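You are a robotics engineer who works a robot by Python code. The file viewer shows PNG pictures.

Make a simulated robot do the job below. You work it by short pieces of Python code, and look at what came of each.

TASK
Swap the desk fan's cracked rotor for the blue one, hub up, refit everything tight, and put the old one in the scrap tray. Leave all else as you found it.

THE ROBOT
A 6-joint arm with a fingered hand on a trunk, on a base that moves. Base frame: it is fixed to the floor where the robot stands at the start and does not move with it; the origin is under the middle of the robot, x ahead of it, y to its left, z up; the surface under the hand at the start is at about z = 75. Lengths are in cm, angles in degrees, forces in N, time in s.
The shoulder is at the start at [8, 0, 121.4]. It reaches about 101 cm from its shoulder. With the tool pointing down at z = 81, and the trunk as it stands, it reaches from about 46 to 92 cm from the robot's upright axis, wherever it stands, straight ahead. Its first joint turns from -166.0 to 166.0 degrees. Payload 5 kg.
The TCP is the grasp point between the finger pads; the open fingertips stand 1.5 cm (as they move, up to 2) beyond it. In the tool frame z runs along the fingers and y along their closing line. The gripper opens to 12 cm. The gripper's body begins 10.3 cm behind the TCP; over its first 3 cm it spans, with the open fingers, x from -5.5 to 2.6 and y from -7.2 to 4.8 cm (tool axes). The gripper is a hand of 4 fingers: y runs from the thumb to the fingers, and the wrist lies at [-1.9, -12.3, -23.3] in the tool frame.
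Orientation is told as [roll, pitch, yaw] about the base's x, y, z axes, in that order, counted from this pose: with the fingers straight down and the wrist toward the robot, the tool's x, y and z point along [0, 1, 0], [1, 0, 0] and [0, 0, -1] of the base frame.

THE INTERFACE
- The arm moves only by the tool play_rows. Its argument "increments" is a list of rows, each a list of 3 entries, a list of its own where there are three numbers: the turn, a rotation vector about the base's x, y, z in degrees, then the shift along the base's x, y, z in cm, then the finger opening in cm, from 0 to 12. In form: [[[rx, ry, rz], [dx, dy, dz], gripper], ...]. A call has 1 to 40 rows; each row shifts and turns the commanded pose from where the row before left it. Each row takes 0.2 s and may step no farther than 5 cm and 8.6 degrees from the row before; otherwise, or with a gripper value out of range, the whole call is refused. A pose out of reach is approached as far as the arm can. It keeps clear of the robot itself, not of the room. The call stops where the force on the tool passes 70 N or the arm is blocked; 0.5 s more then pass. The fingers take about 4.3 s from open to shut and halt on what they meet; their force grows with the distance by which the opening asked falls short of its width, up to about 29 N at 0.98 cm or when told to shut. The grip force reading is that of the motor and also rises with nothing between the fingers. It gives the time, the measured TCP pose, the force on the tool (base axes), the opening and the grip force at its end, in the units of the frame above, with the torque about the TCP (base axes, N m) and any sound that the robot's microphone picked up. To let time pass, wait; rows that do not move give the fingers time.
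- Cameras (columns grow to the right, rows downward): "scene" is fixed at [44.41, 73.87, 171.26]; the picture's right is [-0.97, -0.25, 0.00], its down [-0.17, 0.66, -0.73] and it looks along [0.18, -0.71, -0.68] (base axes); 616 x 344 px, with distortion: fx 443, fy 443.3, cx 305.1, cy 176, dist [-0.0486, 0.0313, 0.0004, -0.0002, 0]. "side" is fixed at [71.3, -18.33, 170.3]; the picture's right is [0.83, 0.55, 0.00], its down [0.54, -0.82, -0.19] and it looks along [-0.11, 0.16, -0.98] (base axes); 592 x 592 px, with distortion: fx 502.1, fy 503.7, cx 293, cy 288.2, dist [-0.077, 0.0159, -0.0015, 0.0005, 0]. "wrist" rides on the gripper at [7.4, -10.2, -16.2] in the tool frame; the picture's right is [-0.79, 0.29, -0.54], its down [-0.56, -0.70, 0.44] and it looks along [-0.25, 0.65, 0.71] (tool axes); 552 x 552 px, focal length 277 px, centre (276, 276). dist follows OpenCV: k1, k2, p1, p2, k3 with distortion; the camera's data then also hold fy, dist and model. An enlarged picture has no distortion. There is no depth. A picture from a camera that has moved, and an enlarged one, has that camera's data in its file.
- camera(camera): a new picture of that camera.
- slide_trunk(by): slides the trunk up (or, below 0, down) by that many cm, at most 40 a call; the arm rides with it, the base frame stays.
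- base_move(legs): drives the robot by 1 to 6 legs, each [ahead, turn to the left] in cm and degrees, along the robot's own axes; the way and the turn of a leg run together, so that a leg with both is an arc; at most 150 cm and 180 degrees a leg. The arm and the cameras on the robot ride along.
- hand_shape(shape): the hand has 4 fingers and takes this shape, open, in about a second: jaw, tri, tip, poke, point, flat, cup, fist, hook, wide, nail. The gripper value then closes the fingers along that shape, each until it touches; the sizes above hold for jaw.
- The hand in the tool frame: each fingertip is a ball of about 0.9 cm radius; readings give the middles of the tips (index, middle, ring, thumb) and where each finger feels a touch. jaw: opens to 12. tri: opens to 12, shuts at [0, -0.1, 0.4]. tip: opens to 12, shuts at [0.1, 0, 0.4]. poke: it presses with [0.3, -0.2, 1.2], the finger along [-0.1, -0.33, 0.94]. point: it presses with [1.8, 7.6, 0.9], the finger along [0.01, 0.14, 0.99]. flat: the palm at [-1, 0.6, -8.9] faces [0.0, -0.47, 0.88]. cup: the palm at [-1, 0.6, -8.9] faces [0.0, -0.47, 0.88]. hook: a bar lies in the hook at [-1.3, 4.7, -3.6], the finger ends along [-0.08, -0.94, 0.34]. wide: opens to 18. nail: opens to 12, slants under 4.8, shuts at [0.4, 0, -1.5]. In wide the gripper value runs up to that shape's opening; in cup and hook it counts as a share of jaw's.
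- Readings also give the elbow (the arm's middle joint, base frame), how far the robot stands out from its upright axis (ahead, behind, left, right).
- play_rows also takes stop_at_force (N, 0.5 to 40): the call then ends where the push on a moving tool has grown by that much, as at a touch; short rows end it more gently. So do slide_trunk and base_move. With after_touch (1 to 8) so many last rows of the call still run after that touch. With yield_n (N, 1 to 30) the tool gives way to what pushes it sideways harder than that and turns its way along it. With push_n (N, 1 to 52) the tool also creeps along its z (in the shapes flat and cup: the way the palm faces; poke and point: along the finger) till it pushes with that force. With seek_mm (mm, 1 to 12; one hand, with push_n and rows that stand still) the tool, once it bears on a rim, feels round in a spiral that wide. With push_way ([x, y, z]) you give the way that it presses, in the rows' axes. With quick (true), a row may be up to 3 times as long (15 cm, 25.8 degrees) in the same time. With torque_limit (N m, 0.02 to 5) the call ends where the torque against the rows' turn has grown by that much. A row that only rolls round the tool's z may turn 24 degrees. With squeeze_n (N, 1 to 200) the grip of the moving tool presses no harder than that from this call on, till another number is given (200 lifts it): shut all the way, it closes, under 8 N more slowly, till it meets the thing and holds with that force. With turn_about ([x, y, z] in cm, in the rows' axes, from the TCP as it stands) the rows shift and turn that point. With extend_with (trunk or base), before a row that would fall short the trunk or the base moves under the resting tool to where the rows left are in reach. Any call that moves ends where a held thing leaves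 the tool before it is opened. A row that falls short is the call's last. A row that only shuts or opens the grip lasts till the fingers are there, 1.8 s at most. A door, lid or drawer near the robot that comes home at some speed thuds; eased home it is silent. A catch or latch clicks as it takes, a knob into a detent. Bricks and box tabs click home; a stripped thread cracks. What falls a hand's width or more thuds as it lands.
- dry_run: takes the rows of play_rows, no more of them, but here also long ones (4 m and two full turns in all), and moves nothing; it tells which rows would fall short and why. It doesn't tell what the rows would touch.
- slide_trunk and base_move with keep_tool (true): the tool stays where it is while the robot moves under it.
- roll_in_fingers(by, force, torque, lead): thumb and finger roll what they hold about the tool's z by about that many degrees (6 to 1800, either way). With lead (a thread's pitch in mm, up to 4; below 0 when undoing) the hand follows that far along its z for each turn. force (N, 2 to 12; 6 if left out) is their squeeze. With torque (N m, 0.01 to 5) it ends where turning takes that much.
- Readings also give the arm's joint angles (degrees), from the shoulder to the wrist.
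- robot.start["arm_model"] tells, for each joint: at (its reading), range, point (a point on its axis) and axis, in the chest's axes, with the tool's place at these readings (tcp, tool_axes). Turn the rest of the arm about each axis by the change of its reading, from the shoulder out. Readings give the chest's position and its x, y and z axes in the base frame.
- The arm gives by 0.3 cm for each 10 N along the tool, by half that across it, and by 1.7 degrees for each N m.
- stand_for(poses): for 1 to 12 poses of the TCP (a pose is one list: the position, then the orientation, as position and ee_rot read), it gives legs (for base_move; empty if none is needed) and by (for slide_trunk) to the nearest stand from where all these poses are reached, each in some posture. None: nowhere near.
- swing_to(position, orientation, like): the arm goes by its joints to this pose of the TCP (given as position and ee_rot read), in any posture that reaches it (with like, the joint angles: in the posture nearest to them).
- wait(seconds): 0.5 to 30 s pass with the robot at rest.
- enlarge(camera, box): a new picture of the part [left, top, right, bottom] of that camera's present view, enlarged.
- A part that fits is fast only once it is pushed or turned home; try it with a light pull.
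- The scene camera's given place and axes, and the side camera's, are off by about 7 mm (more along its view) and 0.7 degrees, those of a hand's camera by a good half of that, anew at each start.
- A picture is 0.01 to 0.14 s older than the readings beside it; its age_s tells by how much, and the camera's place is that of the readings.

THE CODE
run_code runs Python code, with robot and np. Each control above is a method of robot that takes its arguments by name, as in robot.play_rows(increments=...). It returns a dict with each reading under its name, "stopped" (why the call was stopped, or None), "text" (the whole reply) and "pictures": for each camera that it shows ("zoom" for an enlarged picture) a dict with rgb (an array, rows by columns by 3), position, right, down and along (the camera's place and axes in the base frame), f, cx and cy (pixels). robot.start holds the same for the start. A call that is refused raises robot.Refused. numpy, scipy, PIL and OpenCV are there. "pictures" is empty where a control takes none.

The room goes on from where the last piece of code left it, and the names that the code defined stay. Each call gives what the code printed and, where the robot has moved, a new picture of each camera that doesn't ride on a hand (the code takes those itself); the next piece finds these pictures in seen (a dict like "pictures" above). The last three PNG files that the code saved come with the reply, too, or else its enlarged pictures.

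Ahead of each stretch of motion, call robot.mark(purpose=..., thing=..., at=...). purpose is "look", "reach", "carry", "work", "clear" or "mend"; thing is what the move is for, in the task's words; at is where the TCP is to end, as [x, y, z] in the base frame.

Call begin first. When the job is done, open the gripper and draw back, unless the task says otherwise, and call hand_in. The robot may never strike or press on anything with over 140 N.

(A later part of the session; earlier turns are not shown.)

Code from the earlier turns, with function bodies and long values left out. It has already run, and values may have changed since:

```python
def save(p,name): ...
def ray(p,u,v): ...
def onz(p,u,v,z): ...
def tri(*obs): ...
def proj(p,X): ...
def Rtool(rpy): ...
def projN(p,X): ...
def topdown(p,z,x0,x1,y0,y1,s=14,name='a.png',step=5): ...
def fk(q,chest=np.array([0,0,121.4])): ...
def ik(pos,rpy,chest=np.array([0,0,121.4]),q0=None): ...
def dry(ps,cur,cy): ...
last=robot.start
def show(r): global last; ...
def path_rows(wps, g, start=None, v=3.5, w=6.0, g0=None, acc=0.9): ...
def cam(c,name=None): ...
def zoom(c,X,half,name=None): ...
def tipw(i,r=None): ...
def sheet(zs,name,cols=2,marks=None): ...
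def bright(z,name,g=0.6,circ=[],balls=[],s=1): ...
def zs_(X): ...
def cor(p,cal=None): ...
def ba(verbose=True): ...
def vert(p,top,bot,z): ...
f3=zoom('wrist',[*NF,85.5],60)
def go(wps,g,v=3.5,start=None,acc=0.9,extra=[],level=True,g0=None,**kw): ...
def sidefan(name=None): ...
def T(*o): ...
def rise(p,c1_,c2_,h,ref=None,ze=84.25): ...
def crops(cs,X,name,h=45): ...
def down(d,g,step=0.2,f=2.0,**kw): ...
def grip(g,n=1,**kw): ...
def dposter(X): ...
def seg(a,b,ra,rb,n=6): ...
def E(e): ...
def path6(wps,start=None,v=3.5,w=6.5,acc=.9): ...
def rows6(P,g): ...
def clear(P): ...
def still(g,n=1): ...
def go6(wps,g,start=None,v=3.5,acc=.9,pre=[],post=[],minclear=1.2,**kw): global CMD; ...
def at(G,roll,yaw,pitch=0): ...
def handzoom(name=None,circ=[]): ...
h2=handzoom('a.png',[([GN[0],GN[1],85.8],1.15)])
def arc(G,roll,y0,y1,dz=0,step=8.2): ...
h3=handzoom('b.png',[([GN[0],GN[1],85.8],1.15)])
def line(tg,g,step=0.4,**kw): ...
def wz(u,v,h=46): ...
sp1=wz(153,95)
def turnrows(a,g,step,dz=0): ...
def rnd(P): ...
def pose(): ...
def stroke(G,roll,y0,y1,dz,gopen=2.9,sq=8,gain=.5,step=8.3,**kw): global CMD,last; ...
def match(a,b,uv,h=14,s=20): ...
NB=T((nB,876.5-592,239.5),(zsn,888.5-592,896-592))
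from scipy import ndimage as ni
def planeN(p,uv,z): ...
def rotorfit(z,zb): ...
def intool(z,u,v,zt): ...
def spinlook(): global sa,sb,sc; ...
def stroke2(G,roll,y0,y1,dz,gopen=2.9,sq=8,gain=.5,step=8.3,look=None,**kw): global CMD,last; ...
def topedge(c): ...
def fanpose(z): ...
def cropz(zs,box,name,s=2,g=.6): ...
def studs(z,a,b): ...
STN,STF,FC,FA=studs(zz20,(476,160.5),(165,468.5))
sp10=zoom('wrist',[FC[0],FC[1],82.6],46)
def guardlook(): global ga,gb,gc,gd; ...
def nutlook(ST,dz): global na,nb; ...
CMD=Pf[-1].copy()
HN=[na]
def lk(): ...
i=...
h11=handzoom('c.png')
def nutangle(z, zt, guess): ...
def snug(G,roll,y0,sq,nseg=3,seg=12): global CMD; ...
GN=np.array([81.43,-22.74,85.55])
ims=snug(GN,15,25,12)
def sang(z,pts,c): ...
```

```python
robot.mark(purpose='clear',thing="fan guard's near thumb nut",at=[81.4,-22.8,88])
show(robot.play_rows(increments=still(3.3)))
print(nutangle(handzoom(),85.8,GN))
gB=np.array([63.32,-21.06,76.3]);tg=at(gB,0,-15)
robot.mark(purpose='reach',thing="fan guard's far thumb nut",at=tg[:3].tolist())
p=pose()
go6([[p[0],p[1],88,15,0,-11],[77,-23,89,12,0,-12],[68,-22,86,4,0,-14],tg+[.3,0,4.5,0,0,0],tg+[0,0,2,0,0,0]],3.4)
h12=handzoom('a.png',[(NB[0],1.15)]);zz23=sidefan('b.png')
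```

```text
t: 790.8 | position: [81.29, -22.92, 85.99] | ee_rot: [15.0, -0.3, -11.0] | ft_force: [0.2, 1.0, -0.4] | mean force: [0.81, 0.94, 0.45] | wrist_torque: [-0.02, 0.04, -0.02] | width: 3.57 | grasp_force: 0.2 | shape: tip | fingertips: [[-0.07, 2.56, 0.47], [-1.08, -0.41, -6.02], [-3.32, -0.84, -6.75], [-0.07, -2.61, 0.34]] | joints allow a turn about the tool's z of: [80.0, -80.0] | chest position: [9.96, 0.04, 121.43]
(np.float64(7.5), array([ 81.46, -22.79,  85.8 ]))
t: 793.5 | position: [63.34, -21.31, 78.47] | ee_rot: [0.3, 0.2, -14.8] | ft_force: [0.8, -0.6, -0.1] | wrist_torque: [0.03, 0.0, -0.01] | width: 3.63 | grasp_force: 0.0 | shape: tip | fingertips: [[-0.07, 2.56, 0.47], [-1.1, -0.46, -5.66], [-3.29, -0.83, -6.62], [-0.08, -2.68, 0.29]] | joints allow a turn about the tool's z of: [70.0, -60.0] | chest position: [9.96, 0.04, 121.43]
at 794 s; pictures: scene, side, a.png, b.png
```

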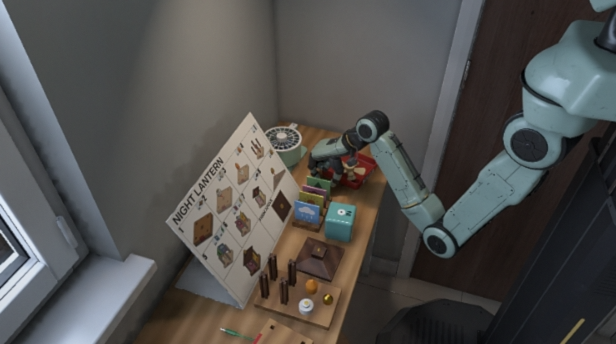

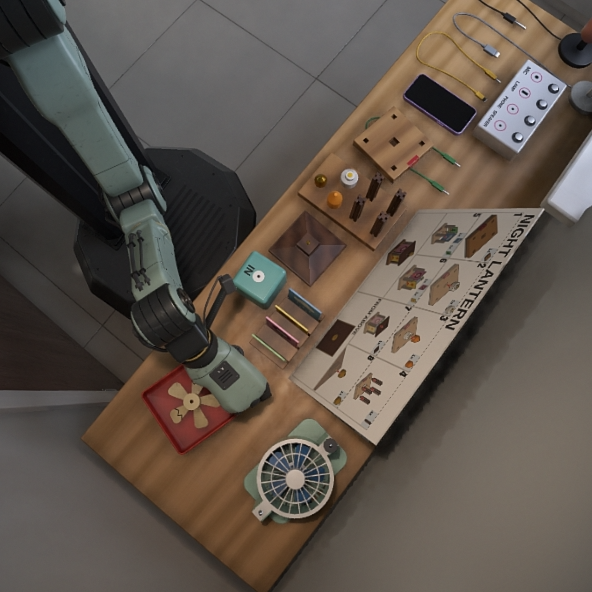

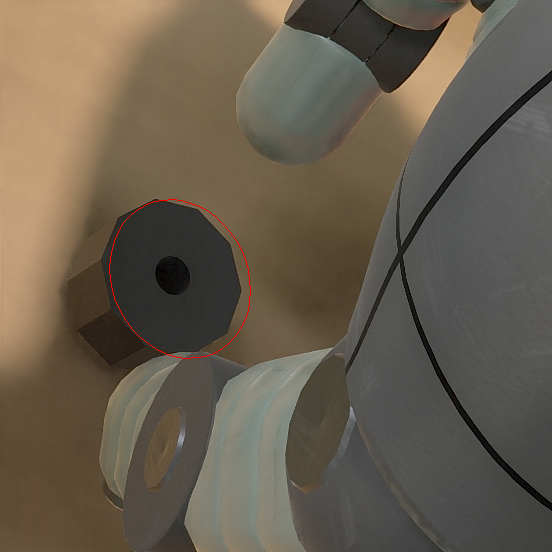

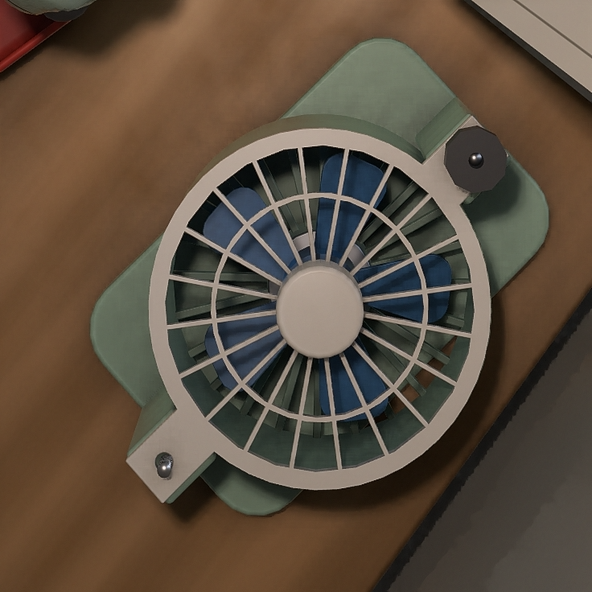

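```python
q=onz(cor(h12),172.5,275.5,76.7);print(q)
STF=onz(cor(zz23),164.5,467.5,85.24);print(STF)
gB=np.r_[(q[:2]*2+NB[0][:2])/3,76.3]
line(at(gB,0,-15),3.1,step=.45,stop_at_force=2)
h13=handzoom()
grip(0,squeeze_n=8)
h14=handzoom()
if 1.5<last['width']<2.3:
    tg=at([STF[0],STF[1],87.1],0,5)
    robot.mark(purpose='carry',thing="fan guard's far thumb nut",at=[tg[0],tg[1],86.15])
    p=pose()
    go6([[p[0]+.1,p[1],79.5,0,0,-15],[67,-26,86.5,0,0,-10],[73,-33,89,0,0,-2],[77.2,-37.3,88.8,0,0,4],tg],0,v=3,acc=.6)
nutlook(STF,-0.05);c23=zs_([*STF[:2],86]);zt=last['position'][2]-.05;bright(cor(c23),'a.png',s=2,circ=[([*STF[:2],zt],1.15),([*STF[:2],zt-1.1],1.15)])
```

```text
[ 63.32 -20.95  76.7 ]
[ 77.83 -37.93  85.24]
t: 794.8 | position: [63.3, -20.96, 76.94] | ee_rot: [-0.2, 0.1, -15.5] | ft_force: [0.4, 0.5, 0.2] | wrist_torque: [-0.02, -0.03, 0.0] | width: 2.85 | grasp_force: 0.0 | shape: tip | fingertips: [[0.01, 2.45, 0.46], [-1.09, -0.45, -5.5], [-3.29, -0.68, -6.5], [0.0, -2.59, 0.35]] | joints allow a turn about the tool's z of: [80.0, -60.0] | chest position: [9.97, 0.04, 121.43]
t: 796.1 | position: [63.3, -20.95, 76.96] | ee_rot: [-0.2, 0.1, -15.5] | ft_force: [0.3, 0.4, -0.2] | mean force: [-0.08, -0.02, 0.24] | wrist_torque: [0.0, 0.0, 0.0] | width: 1.63 | grasp_force: 8.3 | shape: tip | fingertips: [[0.16, 1.68, 0.45], [-1.16, -0.45, -6.13], [-3.37, -0.8, -7.13], [-0.01, -1.97, 0.29]] | touch: [[0.19, 1.02, 0.44], -, -, [0.09, -1.08, 0.34]] | joints allow a turn about the tool's z of: [80.0, -60.0] | chest position: [9.96, 0.05, 121.43]
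t: 799.4 | position: [77.71, -38.01, 87.45] | ee_rot: [-0.1, -0.1, 5.1] | ft_force: [0.3, 0.2, 0.4] | wrist_torque: [0.0, -0.03, -0.02] | width: 1.6 | grasp_force: 8.0 | shape: tip | fingertips: [[0.16, 1.68, 0.45], [-1.06, -0.4, -6.9], [-3.28, -0.47, -7.87], [-0.01, -1.97, 0.29]] | touch: [[0.06, 0.96, 0.53], -, -, [0.14, -1.13, 0.3]] | joints allow a turn about the tool's z of: [140.0, -50.0] | chest position: [9.97, 0.04, 121.43]
at 799 s; pictures: scene, side, b.png, c.png, a.png
```

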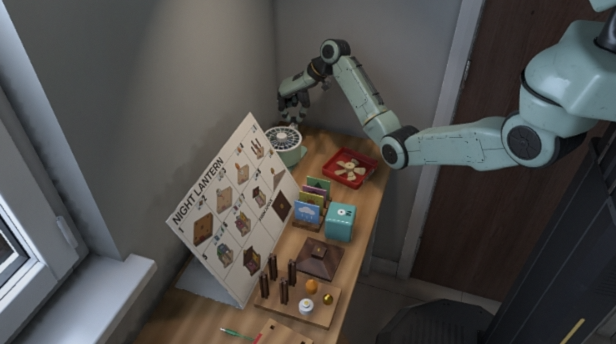

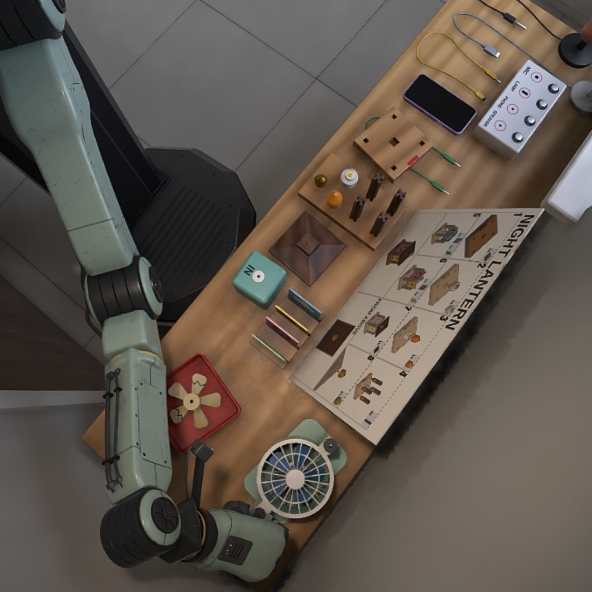

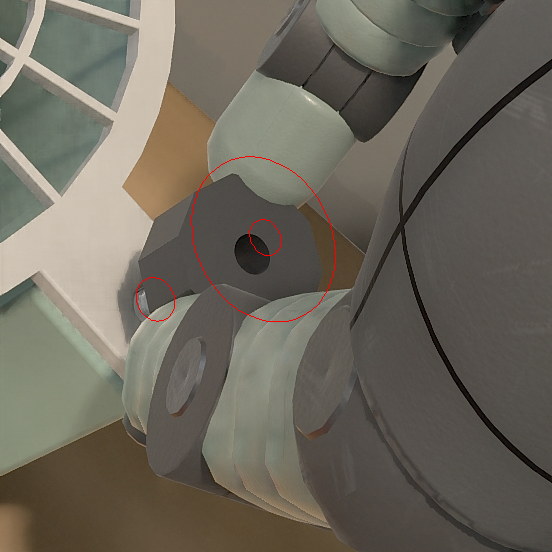

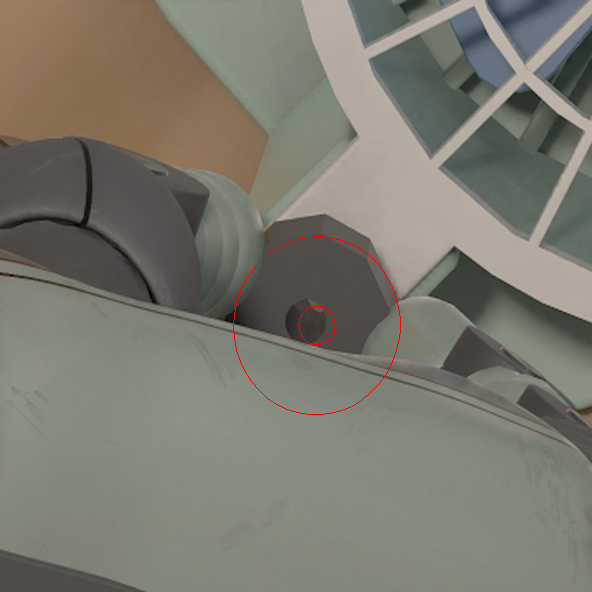

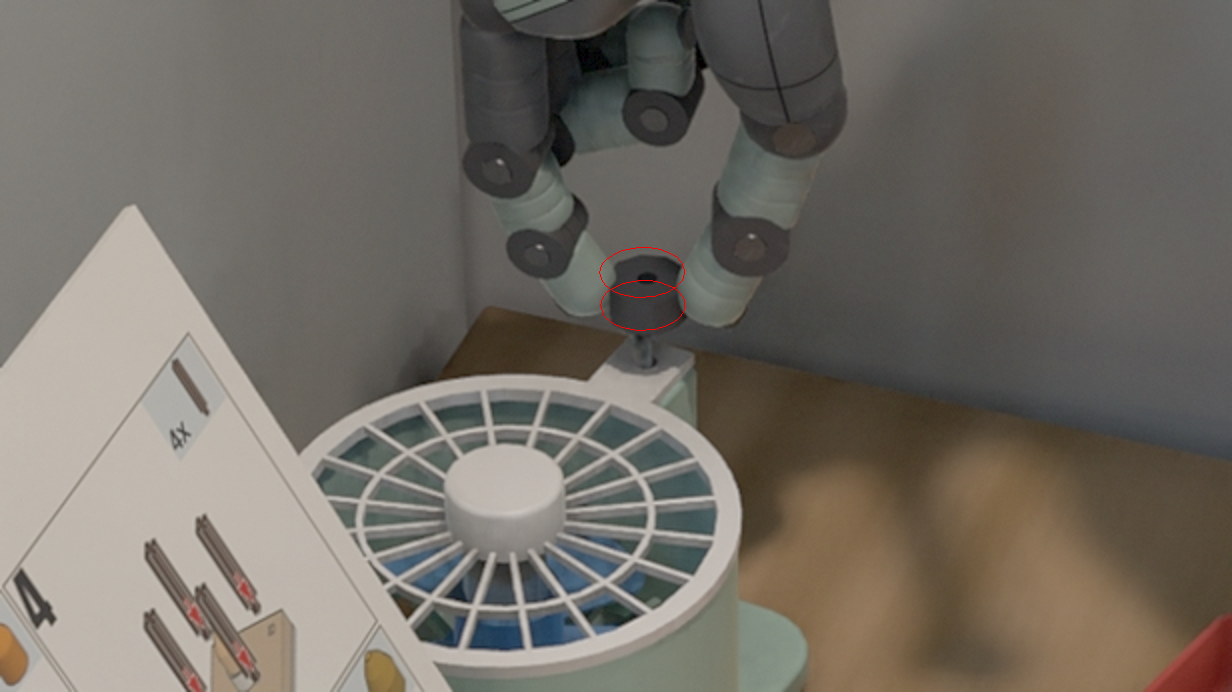

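```python
r=show(robot.play_rows(increments=[[[0,0,0],[.06,.02,-.12],0]]*2+[[[0,0,0],[0,0,-.15],0]]*9,stop_at_force=3))
nutlook(STF,-0.25);c23=zs_([*STF[:2],86]);bright(cor(c23),'a.png',s=2,circ=[([*STF[:2],86.1],1.15)])
```

```text
t: 802.0 | position: [77.89, -37.98, 86.33] | ee_rot: [-0.2, -0.2, 5.1] | ft_force: [1.3, -0.7, 2.3] | wrist_torque: [-0.04, 0.04, -0.02] | width: 1.6 | grasp_force: 8.1 | shape: tip | fingertips: [[0.17, 1.56, 0.49], [-1.06, -0.4, -6.9], [-3.28, -0.47, -7.87], [-0.01, -1.97, 0.29]] | touch: [[0.11, 1.03, 0.52], -, -, [0.09, -1.11, 0.31]] | joints allow a turn about the tool's z of: [140.0, -50.0] | chest position: [9.95, 0.04, 121.43] | stopped in row 11: the force on the tool changed by as much as was asked; the commanded pose now lies on the row's line, as far along as the tool got
at 802 s; pictures: scene, side, b.png, c.png, a.png
```

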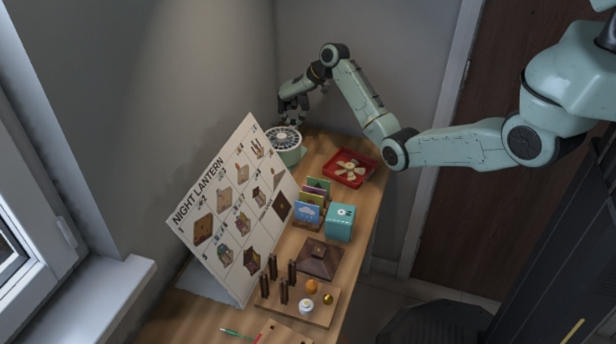

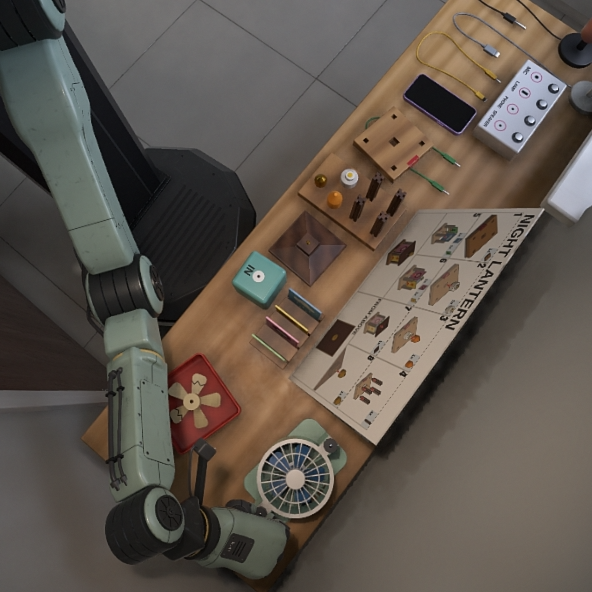

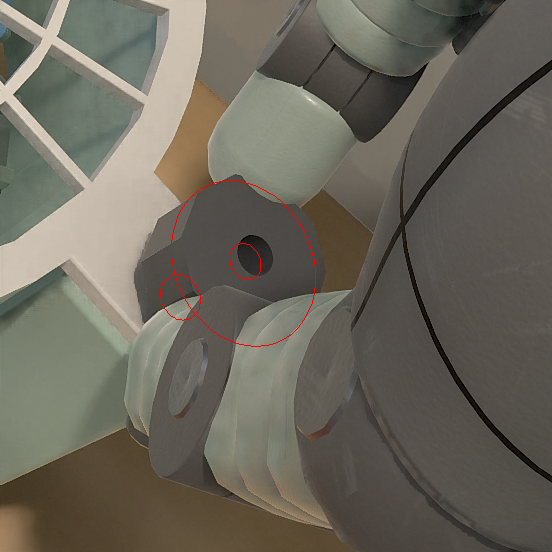

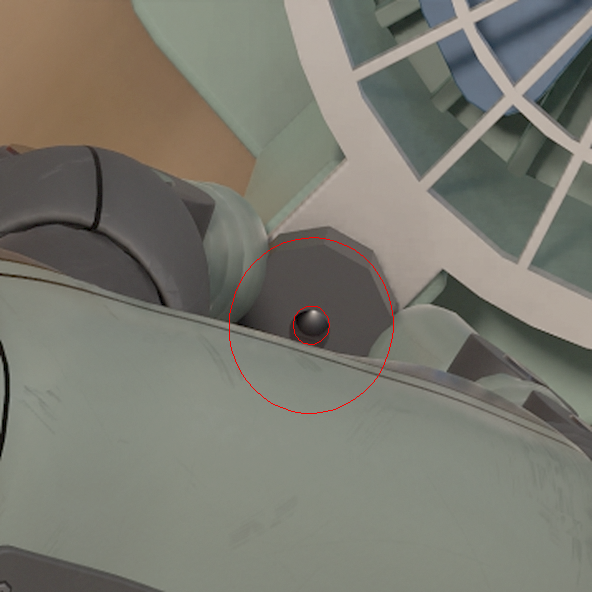

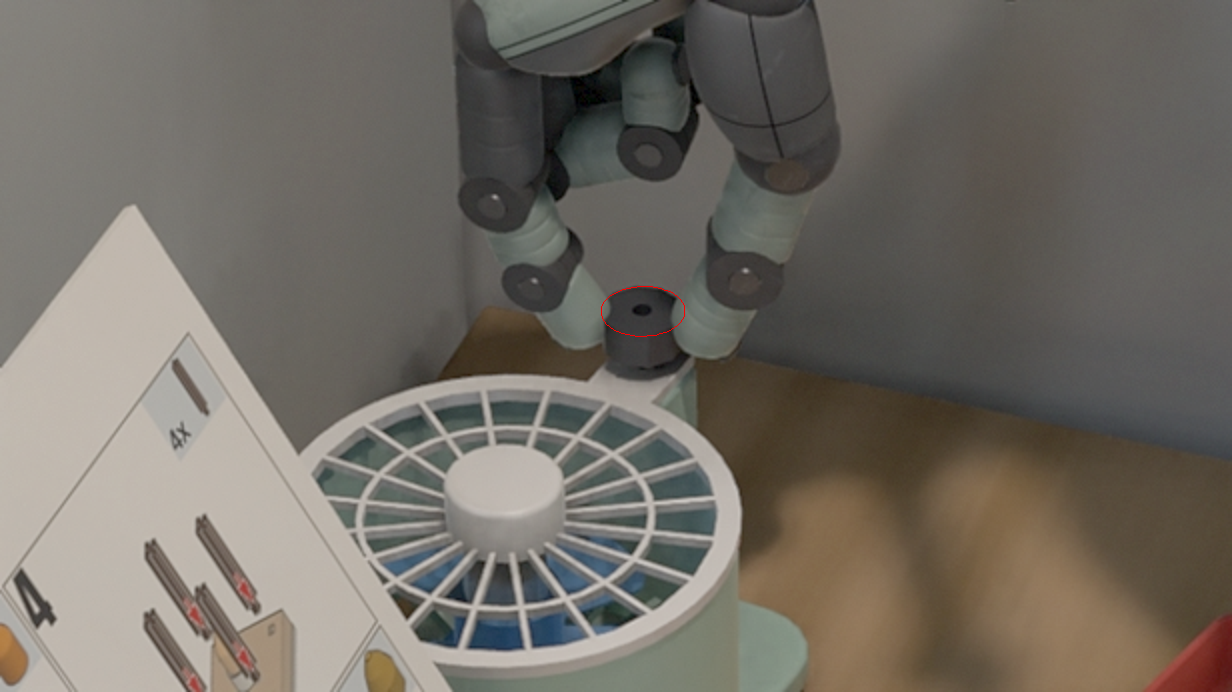

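```python
GF=np.array([77.86,-37.95,85.8])
robot.mark(purpose='work',thing="fan guard's far thumb nut",at=[77.85,-38.0,86.0])
Pf=arc(GF,0,5,-70,0,step=8.0);Pf[0]=pose();print(clear(Pf))
r=show(robot.play_rows(increments=rows6(rnd(Pf),0),torque_limit=0.12));CMD=Pf[-1].copy()
GF[2]=85.7;HF=[na];CF=[c23]
def lk(): HF.append(handzoom());CF.append(zs_([*STF[:2],86]))
if not r['stopped']:
    for i in range(5):
        r=stroke2(GF,0,15,-70,-0.07,look=lk,step=8.2,torque_limit=0.1);GF[2]-=.015
        if r['stopped'] or r['width']<1.2 or r['wrist_torque'][2]>0.09: break
crops([CF[0],CF[1],CF[-1]],[*STF[:2],85.3],'a.png');zz24=sidefan('b.png')
```

```text
4.534069641629808
t: 804.3 | position: [77.88, -38.0, 86.32] | ee_rot: [0.1, 0.2, -70.4] | ft_force: [2.3, -3.0, 1.0] | wrist_torque: [-0.04, -0.02, 0.02] | width: 1.59 | grasp_force: 8.2 | shape: tip | fingertips: [[0.19, 1.72, 0.52], [-1.06, -0.4, -6.9], [-3.28, -0.47, -7.87], [-0.03, -1.72, 0.29]] | touch: [[0.02, 1.09, 0.52], -, -, [0.06, -1.1, 0.34]] | joints allow a turn about the tool's z of: [70.0, -120.0] | chest position: [10.0, 0.03, 121.43]
811.8 [77.96, -37.86, 86.1] [0.8, 0.0, 0.2] -> [77.9, -37.92, 86.02] [0.3, -0.1, -69.5] [1.7, -2.0, 0.9] [0.01, 0.01, 0.02] 2.01 8.1 None []
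819.5 [77.94, -37.82, 86.26] [1.3, 0.9, 0.4] -> [77.8, -38.0, 86.21] [-0.2, -0.2, -70.3] [2.5, -2.6, 0.2] [-0.01, -0.05, 0.04] 1.69 8.0 None []
827.4 [77.93, -37.87, 86.11] [0.0, 0.4, 0.5] -> [77.87, -37.9, 86.12] [0.4, -0.1, -70.0] [3.2, -2.6, 2.6] [-0.03, -0.01, 0.03] 1.64 8.2 None []
835.7 [77.78, -37.86, 85.99] [-0.1, 0.2, 0.4] -> [77.74, -37.88, 85.95] [0.2, 0.0, -69.9] [0.6, -1.3, 0.4] [-0.05, -0.03, 0.01] 1.9 7.3 None []
843.4 [77.94, -38.07, 85.99] [0.4, -1.0, -0.5] -> [77.65, -38.04, 86.03] [0.3, 0.0, -70.3] [-1.5, -2.5, -1.0] [-0.01, 0.01, 0.03] 1.71 8.5 None []
at 843 s; pictures: scene, side, a.png, b.png
```

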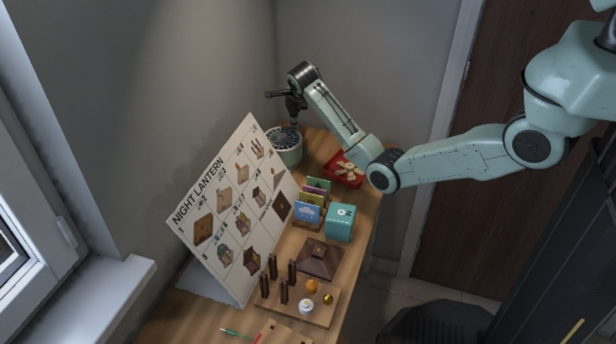

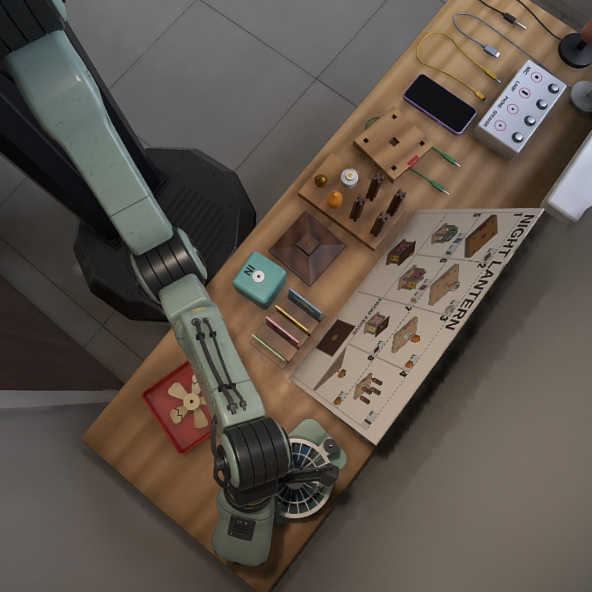

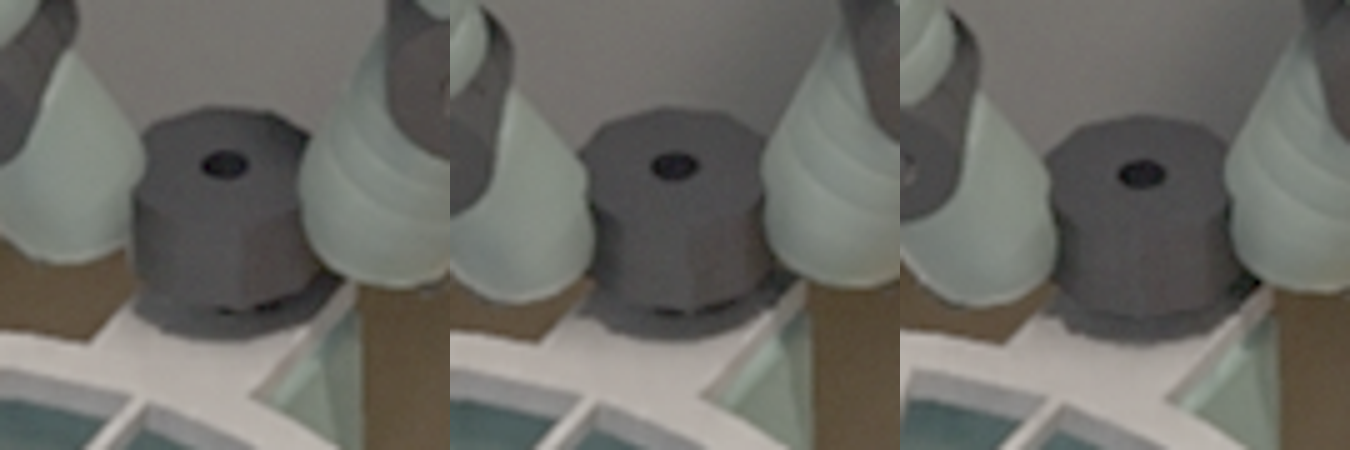

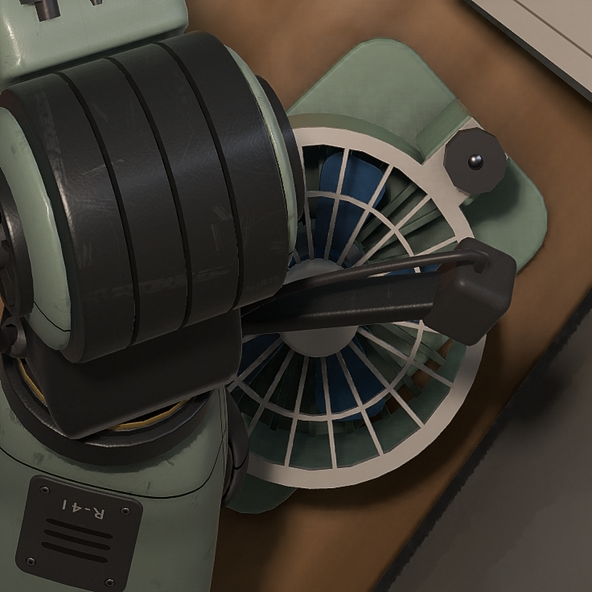

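```python
hz=handzoom();ca=nutangle(HF[-1],85.98,GF)[1];cb_=nutangle(hz,85.96,GF)[1];print(ca,cb_)
GF[:2]=(ca[:2]+cb_[:2])/2+[.05,-.03];print(GF)
assert np.linalg.norm(GF[:2]-[77.65,-37.9])<.3
for i in range(11):
    r=stroke2(GF,0,15,-70,-0.03,look=lk,step=8.2,torque_limit=0.09);GF[2]=max(85.56,GF[2]-.015)
    if r['stopped'] or r['width']<1.2 or r['wrist_torque'][2]>0.08: break
print(i)
crops([CF[0],CF[-3],CF[-1]],[*STF[:2],85.3],'a.png');zz24=sidefan('b.png');hz=handzoom('c.png');print(nutangle(HF[-1],85.8,GF),nutangle(hz,85.8,GF))
```

```text
[ 77.69 -37.98  85.98] [ 77.73 -38.1   85.96]
[ 77.76 -38.07  85.62]
851.1 [77.62, -38.03, 86.04] [-1.2, -0.5, -0.5] -> [77.64, -38.1, 85.91] [-0.2, 0.0, -70.0] [-3.1, -0.8, 0.7] [-0.05, 0.0, -0.01] 1.53 7.9 None []
858.8 [77.73, -38.12, 85.98] [0.2, 0.9, 0.5] -> [77.72, -38.13, 85.92] [0.1, 0.0, -70.0] [-1.3, -1.2, -1.0] [-0.04, 0.02, 0.0] 1.42 8.1 None []
866.6 [77.83, -38.12, 86.02] [1.0, 0.3, -0.7] -> [77.63, -38.11, 86.08] [-0.1, 0.1, -70.0] [-2.9, -2.6, 0.7] [-0.05, 0.02, -0.02] 1.87 8.2 None []
874.3 [77.76, -38.07, 85.99] [-1.2, -0.1, -0.7] -> [77.69, -38.02, 85.99] [-0.1, 0.0, -69.8] [-3.7, 0.4, 0.0] [0.02, -0.03, 0.03] 1.69 8.4 None []
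882.2 [77.81, -38.02, 85.89] [1.4, -0.2, -0.3] -> [77.66, -38.25, 86.02] [0.1, 0.0, -70.2] [-1.8, -2.3, -0.6] [-0.03, -0.01, 0.03] 1.84 8.3 None []
889.7 [77.84, -37.88, 85.9] [-0.5, -0.1, 0.4] -> [77.66, -38.05, 85.95] [0.1, 0.0, -70.0] [-0.6, -3.0, -0.1] [0.02, -0.01, 0.04] 1.43 8.1 None []
897.7 [77.89, -38.09, 85.83] [1.0, 0.4, -0.6] -> [77.65, -38.16, 85.85] [0.2, 0.0, -66.3] [-1.5, -1.5, 1.2] [0.03, 0.06, 0.06] 1.6 7.5 stopped in row 11: the torque grew by the amount asked; the commanded pose is now the measured one []
6
(np.float64(24.5), array([ 77.71, -38.02,  85.8 ])) (np.float64(15.5), array([ 77.81, -38.02,  85.8 ]))
at 898 s; pictures: scene, side, a.png, b.png, c.png
```

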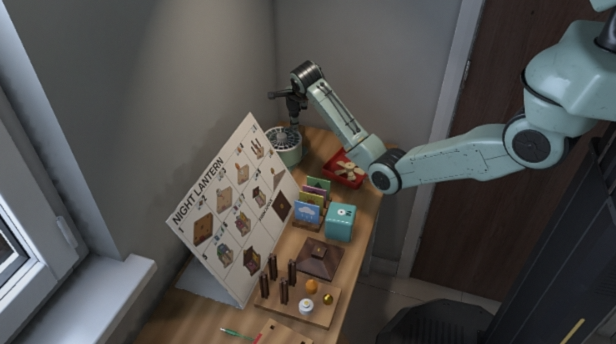

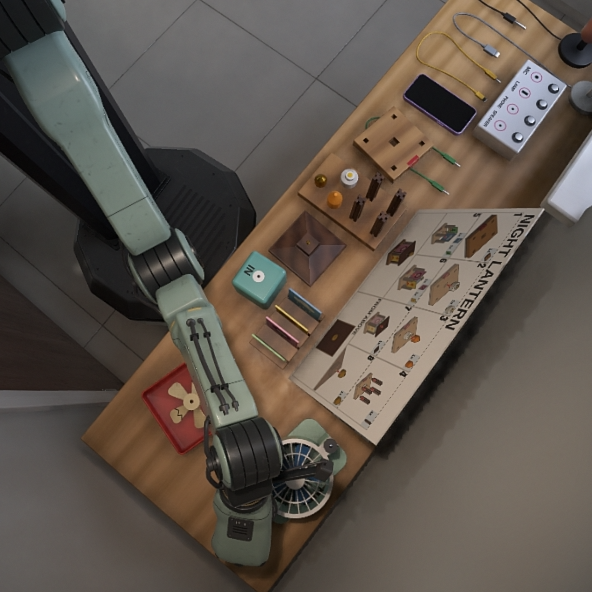

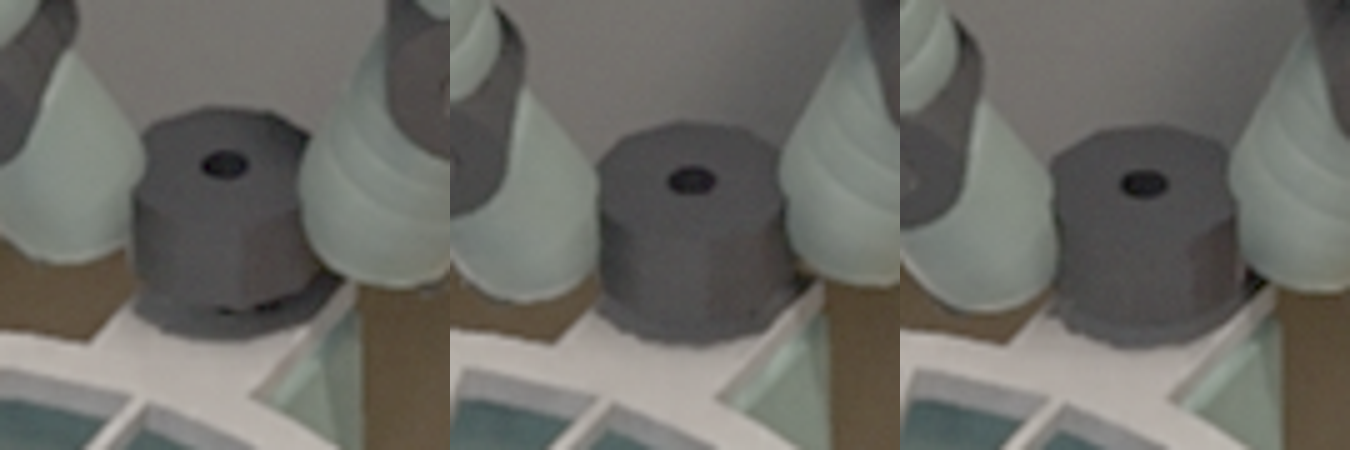

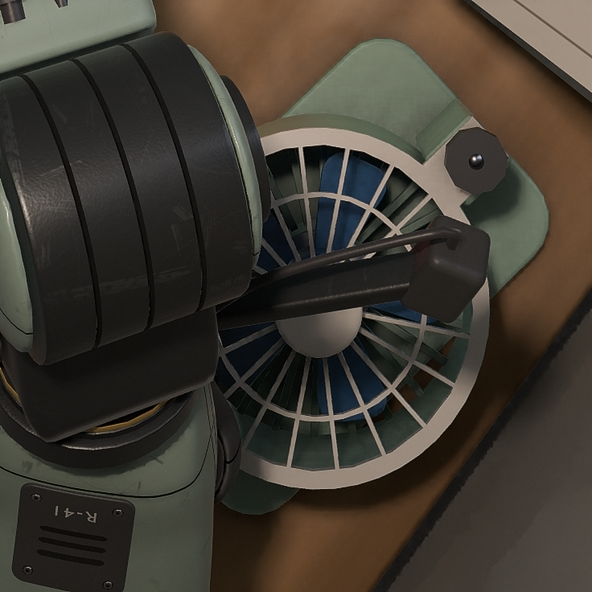

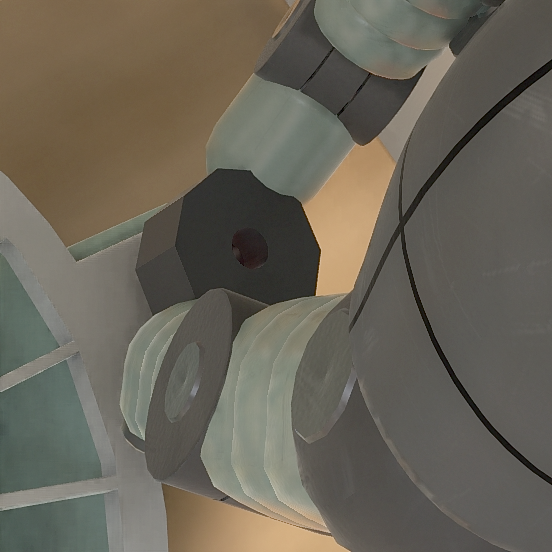

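```python
GF=np.array([77.72,-37.98,85.53])
ims=snug(GF,0,0,12,nseg=5)
cropz(ims,(80,130,350,400),'a.png',s=1);zz24=sidefan('b.png')
```

```text
t: 899.2 | position: [77.68, -38.12, 85.82] | ee_rot: [0.0, 0.1, -66.5] | ft_force: [0.4, 0.1, 1.5] | mean force: [-0.38, -0.47, 0.75] | wrist_torque: [0.01, -0.01, 0.02] | width: 3.39 | grasp_force: 0.2 | shape: tip | fingertips: [[0.19, 2.5, 0.51], [-1.1, -0.49, -5.97], [-3.33, -0.78, -6.56], [0.08, -2.82, 0.25]] | touch: [-, -, -, [0.46, -3.2, 1.49]] | joints allow a turn about the tool's z of: [70.0, -120.0] | chest position: [9.91, -0.02, 121.45]
t: 902.7 | position: [77.86, -38.0, 85.95] | ee_rot: [-0.2, 0.1, 0.0] | ft_force: [-1.3, 0.3, -0.2] | wrist_torque: [0.04, -0.04, 0.01] | width: 1.7 | grasp_force: 12.5 | shape: tip | fingertips: [[0.09, 1.81, 0.54], [-1.02, -0.41, -6.35], [-3.35, -0.76, -7.15], [-0.02, -1.81, 0.38]] | touch: [[-0.05, 1.19, 0.46], -, -, [0.01, -1.1, 0.33]] | joints allow a turn about the tool's z of: [140.0, -50.0] | chest position: [9.92, -0.03, 121.45]
(np.float64(17.5), array([ 77.8, -38.1,  85.8]))
t: 903.6 | position: [77.88, -38.01, 85.97] | ee_rot: [0.1, 0.0, -11.5] | ft_force: [-0.8, 0.8, -0.5] | wrist_torque: [-0.03, -0.03, 0.03] | width: 1.75 | grasp_force: 11.9 | shape: tip | fingertips: [[0.09, 1.81, 0.54], [-1.04, -0.32, -6.9], [-3.27, -0.49, -7.77], [-0.01, -1.86, 0.37]] | touch: [[0.01, 1.16, 0.5], -, -, [-0.08, -1.06, 0.41]] | joints allow a turn about the tool's z of: [120.0, -70.0] | chest position: [9.94, -0.02, 121.45]
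(np.float64(6.0), array([ 77.84, -37.9 ,  85.8 ]))
t: 904.5 | position: [77.89, -38.02, 85.97] | ee_rot: [0.0, -0.4, -23.9] | ft_force: [-1.2, 1.0, -0.4] | wrist_torque: [-0.01, 0.0, 0.0] | width: 1.74 | grasp_force: 12.3 | shape: tip | fingertips: [[0.09, 1.81, 0.54], [-1.04, -0.19, -6.92], [-3.4, -0.49, -7.83], [-0.01, -1.86, 0.37]] | touch: [[-0.03, 1.17, 0.52], -, -, [0.09, -1.02, 0.3]] | joints allow a turn about the tool's z of: [110.0, -80.0] | chest position: [9.94, 0.01, 121.45]
(np.float64(31.5), array([ 77.89, -38.03,  85.8 ]))
t: 905.6 | position: [77.71, -38.02, 86.0] | ee_rot: [0.1, 0.0, -35.6] | ft_force: [-0.5, -0.1, -0.4] | wrist_torque: [0.0, -0.02, 0.03] | width: 1.59 | grasp_force: 12.0 | shape: tip | fingertips: [[0.09, 1.81, 0.54], [-1.04, -0.19, -6.92], [-3.4, -0.49, -7.83], [-0.07, -1.9, 0.38]] | touch: [[0.13, 1.13, 0.47], -, -, [-0.16, -1.15, 0.46]] | joints allow a turn about the tool's z of: [100.0, -90.0] | chest position: [9.93, -0.03, 121.46]
(np.float64(20.0), array([ 77.77, -38.08,  85.8 ]))
t: 906.5 | position: [77.67, -38.03, 85.99] | ee_rot: [0.3, 0.0, -47.5] | ft_force: [-0.1, 1.0, 0.6] | wrist_torque: [0.0, 0.04, 0.08] | width: 1.53 | grasp_force: 11.7 | shape: tip | fingertips: [[0.09, 1.81, 0.54], [-1.04, -0.19, -6.92], [-3.4, -0.49, -7.83], [-0.07, -1.9, 0.38]] | touch: [[0.05, 1.18, 0.51], -, -, [-0.11, -1.09, 0.43]] | joints allow a turn about the tool's z of: [90.0, -100.0] | chest position: [9.93, 0.01, 121.46]
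(np.float64(12.5), array([ 77.87, -38.13,  85.8 ]))
t: 907.7 | position: [77.67, -38.02, 86.0] | ee_rot: [0.0, -0.1, -59.6] | ft_force: [0.1, 1.4, 0.2] | wrist_torque: [0.01, 0.01, 0.06] | width: 1.51 | grasp_force: 11.8 | shape: tip | fingertips: [[0.09, 1.81, 0.54], [-1.04, -0.19, -6.92], [-3.4, -0.49, -7.83], [-0.11, -1.79, 0.38]] | touch: [[0.22, 1.09, 0.6], -, -, [-0.33, -1.11, 0.42]] | joints allow a turn about the tool's z of: [80.0, -110.0] | chest position: [9.93, -0.02, 121.45]
(np.float64(10.0), array([ 77.77, -37.98,  85.8 ]))
at 908 s; pictures: scene, side, a.png, b.png
```

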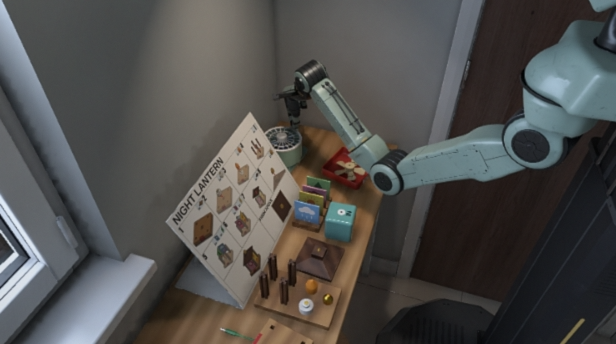

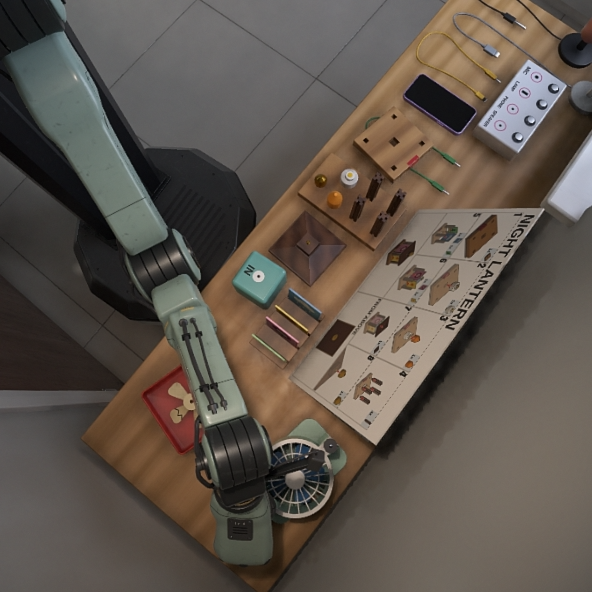

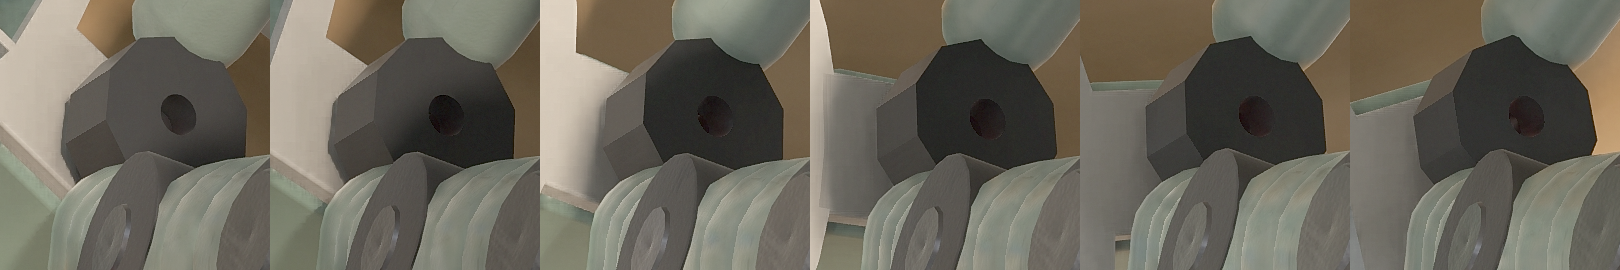

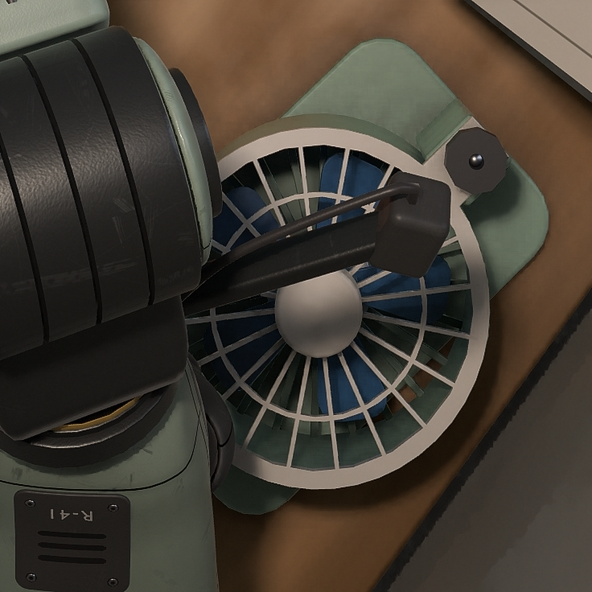

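```python
ims=snug(GF,0,5,12,nseg=5)
cropz(ims,(80,130,350,400),'a.png',s=1);zz24=sidefan('b.png')
```

```text
t: 909.4 | position: [77.68, -38.07, 86.0] | ee_rot: [0.0, -0.1, -59.6] | ft_force: [-0.1, -0.4, 0.6] | mean force: [-0.01, 0.08, -0.61] | wrist_torque: [0.0, -0.02, -0.01] | width: 2.79 | grasp_force: 0.0 | shape: tip | fingertips: [[0.13, 2.44, 0.54], [-1.15, -0.41, -5.88], [-3.33, -0.84, -6.58], [-0.02, -2.61, 0.41]] | joints allow a turn about the tool's z of: [80.0, -110.0] | chest position: [9.92, -0.02, 121.45]
t: 912.7 | position: [77.6, -37.82, 85.94] | ee_rot: [0.0, 0.3, 4.8] | ft_force: [-1.1, 0.9, -0.6] | wrist_torque: [0.05, -0.01, 0.05] | width: 1.61 | grasp_force: 11.6 | shape: tip | fingertips: [[0.24, 1.73, 0.44], [-1.08, -0.41, -6.15], [-3.26, -0.81, -7.18], [0.04, -1.94, 0.34]] | touch: [[-0.01, 1.11, 0.46], -, -, [0.0, -1.11, 0.36]] | joints allow a turn about the tool's z of: [140.0, -50.0] | chest position: [9.92, -0.01, 121.45]
(np.float64(10.5), array([ 77.89, -38.05,  85.8 ]))
t: 913.7 | position: [77.75, -37.75, 85.87] | ee_rot: [0.0, 0.2, -7.1] | ft_force: [0.7, 4.0, 0.0] | wrist_torque: [-0.02, 0.02, 0.04] | width: 1.62 | grasp_force: 12.5 | shape: tip | fingertips: [[0.24, 1.73, 0.44], [-1.05, -0.33, -6.85], [-3.34, -0.66, -7.77], [-0.11, -1.89, 0.38]] | touch: [[-0.12, 1.2, 0.54], -, -, [-0.19, -1.07, 0.39]] | joints allow a turn about the tool's z of: [130.0, -60.0] | chest position: [9.94, 0.02, 121.45]
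(np.float64(1.0), array([ 77.8 , -38.05,  85.8 ]))
t: 914.6 | position: [77.66, -37.78, 85.97] | ee_rot: [0.1, 0.0, -18.9] | ft_force: [-0.3, 3.2, 0.1] | wrist_torque: [0.06, 0.0, 0.09] | width: 1.69 | grasp_force: 11.7 | shape: tip | fingertips: [[0.24, 1.73, 0.44], [-1.05, -0.33, -6.85], [-3.33, -0.51, -7.85], [-0.04, -1.96, 0.39]] | touch: [[-0.14, 1.09, 0.5], -, -, [-0.25, -1.1, 0.44]] | joints allow a turn about the tool's z of: [120.0, -70.0] | chest position: [9.93, 0.02, 121.45]
(np.float64(28.0), array([ 77.92, -37.88,  85.8 ]))
t: 915.6 | position: [77.68, -37.77, 85.96] | ee_rot: [0.0, -0.2, -31.2] | ft_force: [2.0, 4.3, 0.1] | wrist_torque: [0.0, -0.01, 0.13] | width: 1.68 | grasp_force: 12.3 | shape: tip | fingertips: [[0.24, 1.73, 0.44], [-1.05, -0.33, -6.85], [-3.33, -0.51, -7.85], [-0.11, -1.88, 0.31]] | touch: [[-0.16, 1.21, 0.53], -, -, [-0.14, -1.08, 0.3]] | joints allow a turn about the tool's z of: [110.0, -90.0] | chest position: [9.94, -0.06, 121.3]
(np.float64(16.0), array([ 77.87, -37.93,  85.8 ]))
t: 916.4 | position: [77.72, -37.83, 85.91] | ee_rot: [0.1, 0.1, -42.9] | ft_force: [1.3, 2.2, 0.7] | wrist_torque: [0.02, 0.03, 0.1] | width: 1.6 | grasp_force: 11.9 | shape: tip | fingertips: [[0.24, 1.73, 0.44], [-1.05, -0.33, -6.85], [-3.33, -0.51, -7.85], [-0.12, -1.76, 0.45]] | touch: [[-0.08, 1.05, 0.58], -, -, [-0.35, -1.03, 0.36]] | joints allow a turn about the tool's z of: [90.0, -100.0] | chest position: [9.93, -0.09, 121.3]
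(np.float64(12.0), array([ 77.67, -38.13,  85.8 ]))
t: 917.5 | position: [77.73, -37.83, 85.93] | ee_rot: [0.3, 0.2, -54.7] | ft_force: [2.2, 1.4, 0.1] | wrist_torque: [0.01, -0.02, 0.16] | width: 1.6 | grasp_force: 12.5 | shape: tip | fingertips: [[0.24, 1.73, 0.44], [-1.05, -0.33, -6.85], [-3.33, -0.51, -7.85], [-0.16, -1.85, 0.36]] | touch: [[-0.03, 1.11, 0.45], -, -, [-0.15, -1.09, 0.36]] | joints allow a turn about the tool's z of: [80.0, -110.0] | chest position: [9.93, -0.11, 121.3]
(np.float64(6.5), array([ 77.39, -38.15,  85.8 ]))
at 917 s; pictures: scene, side, a.png, b.png
```

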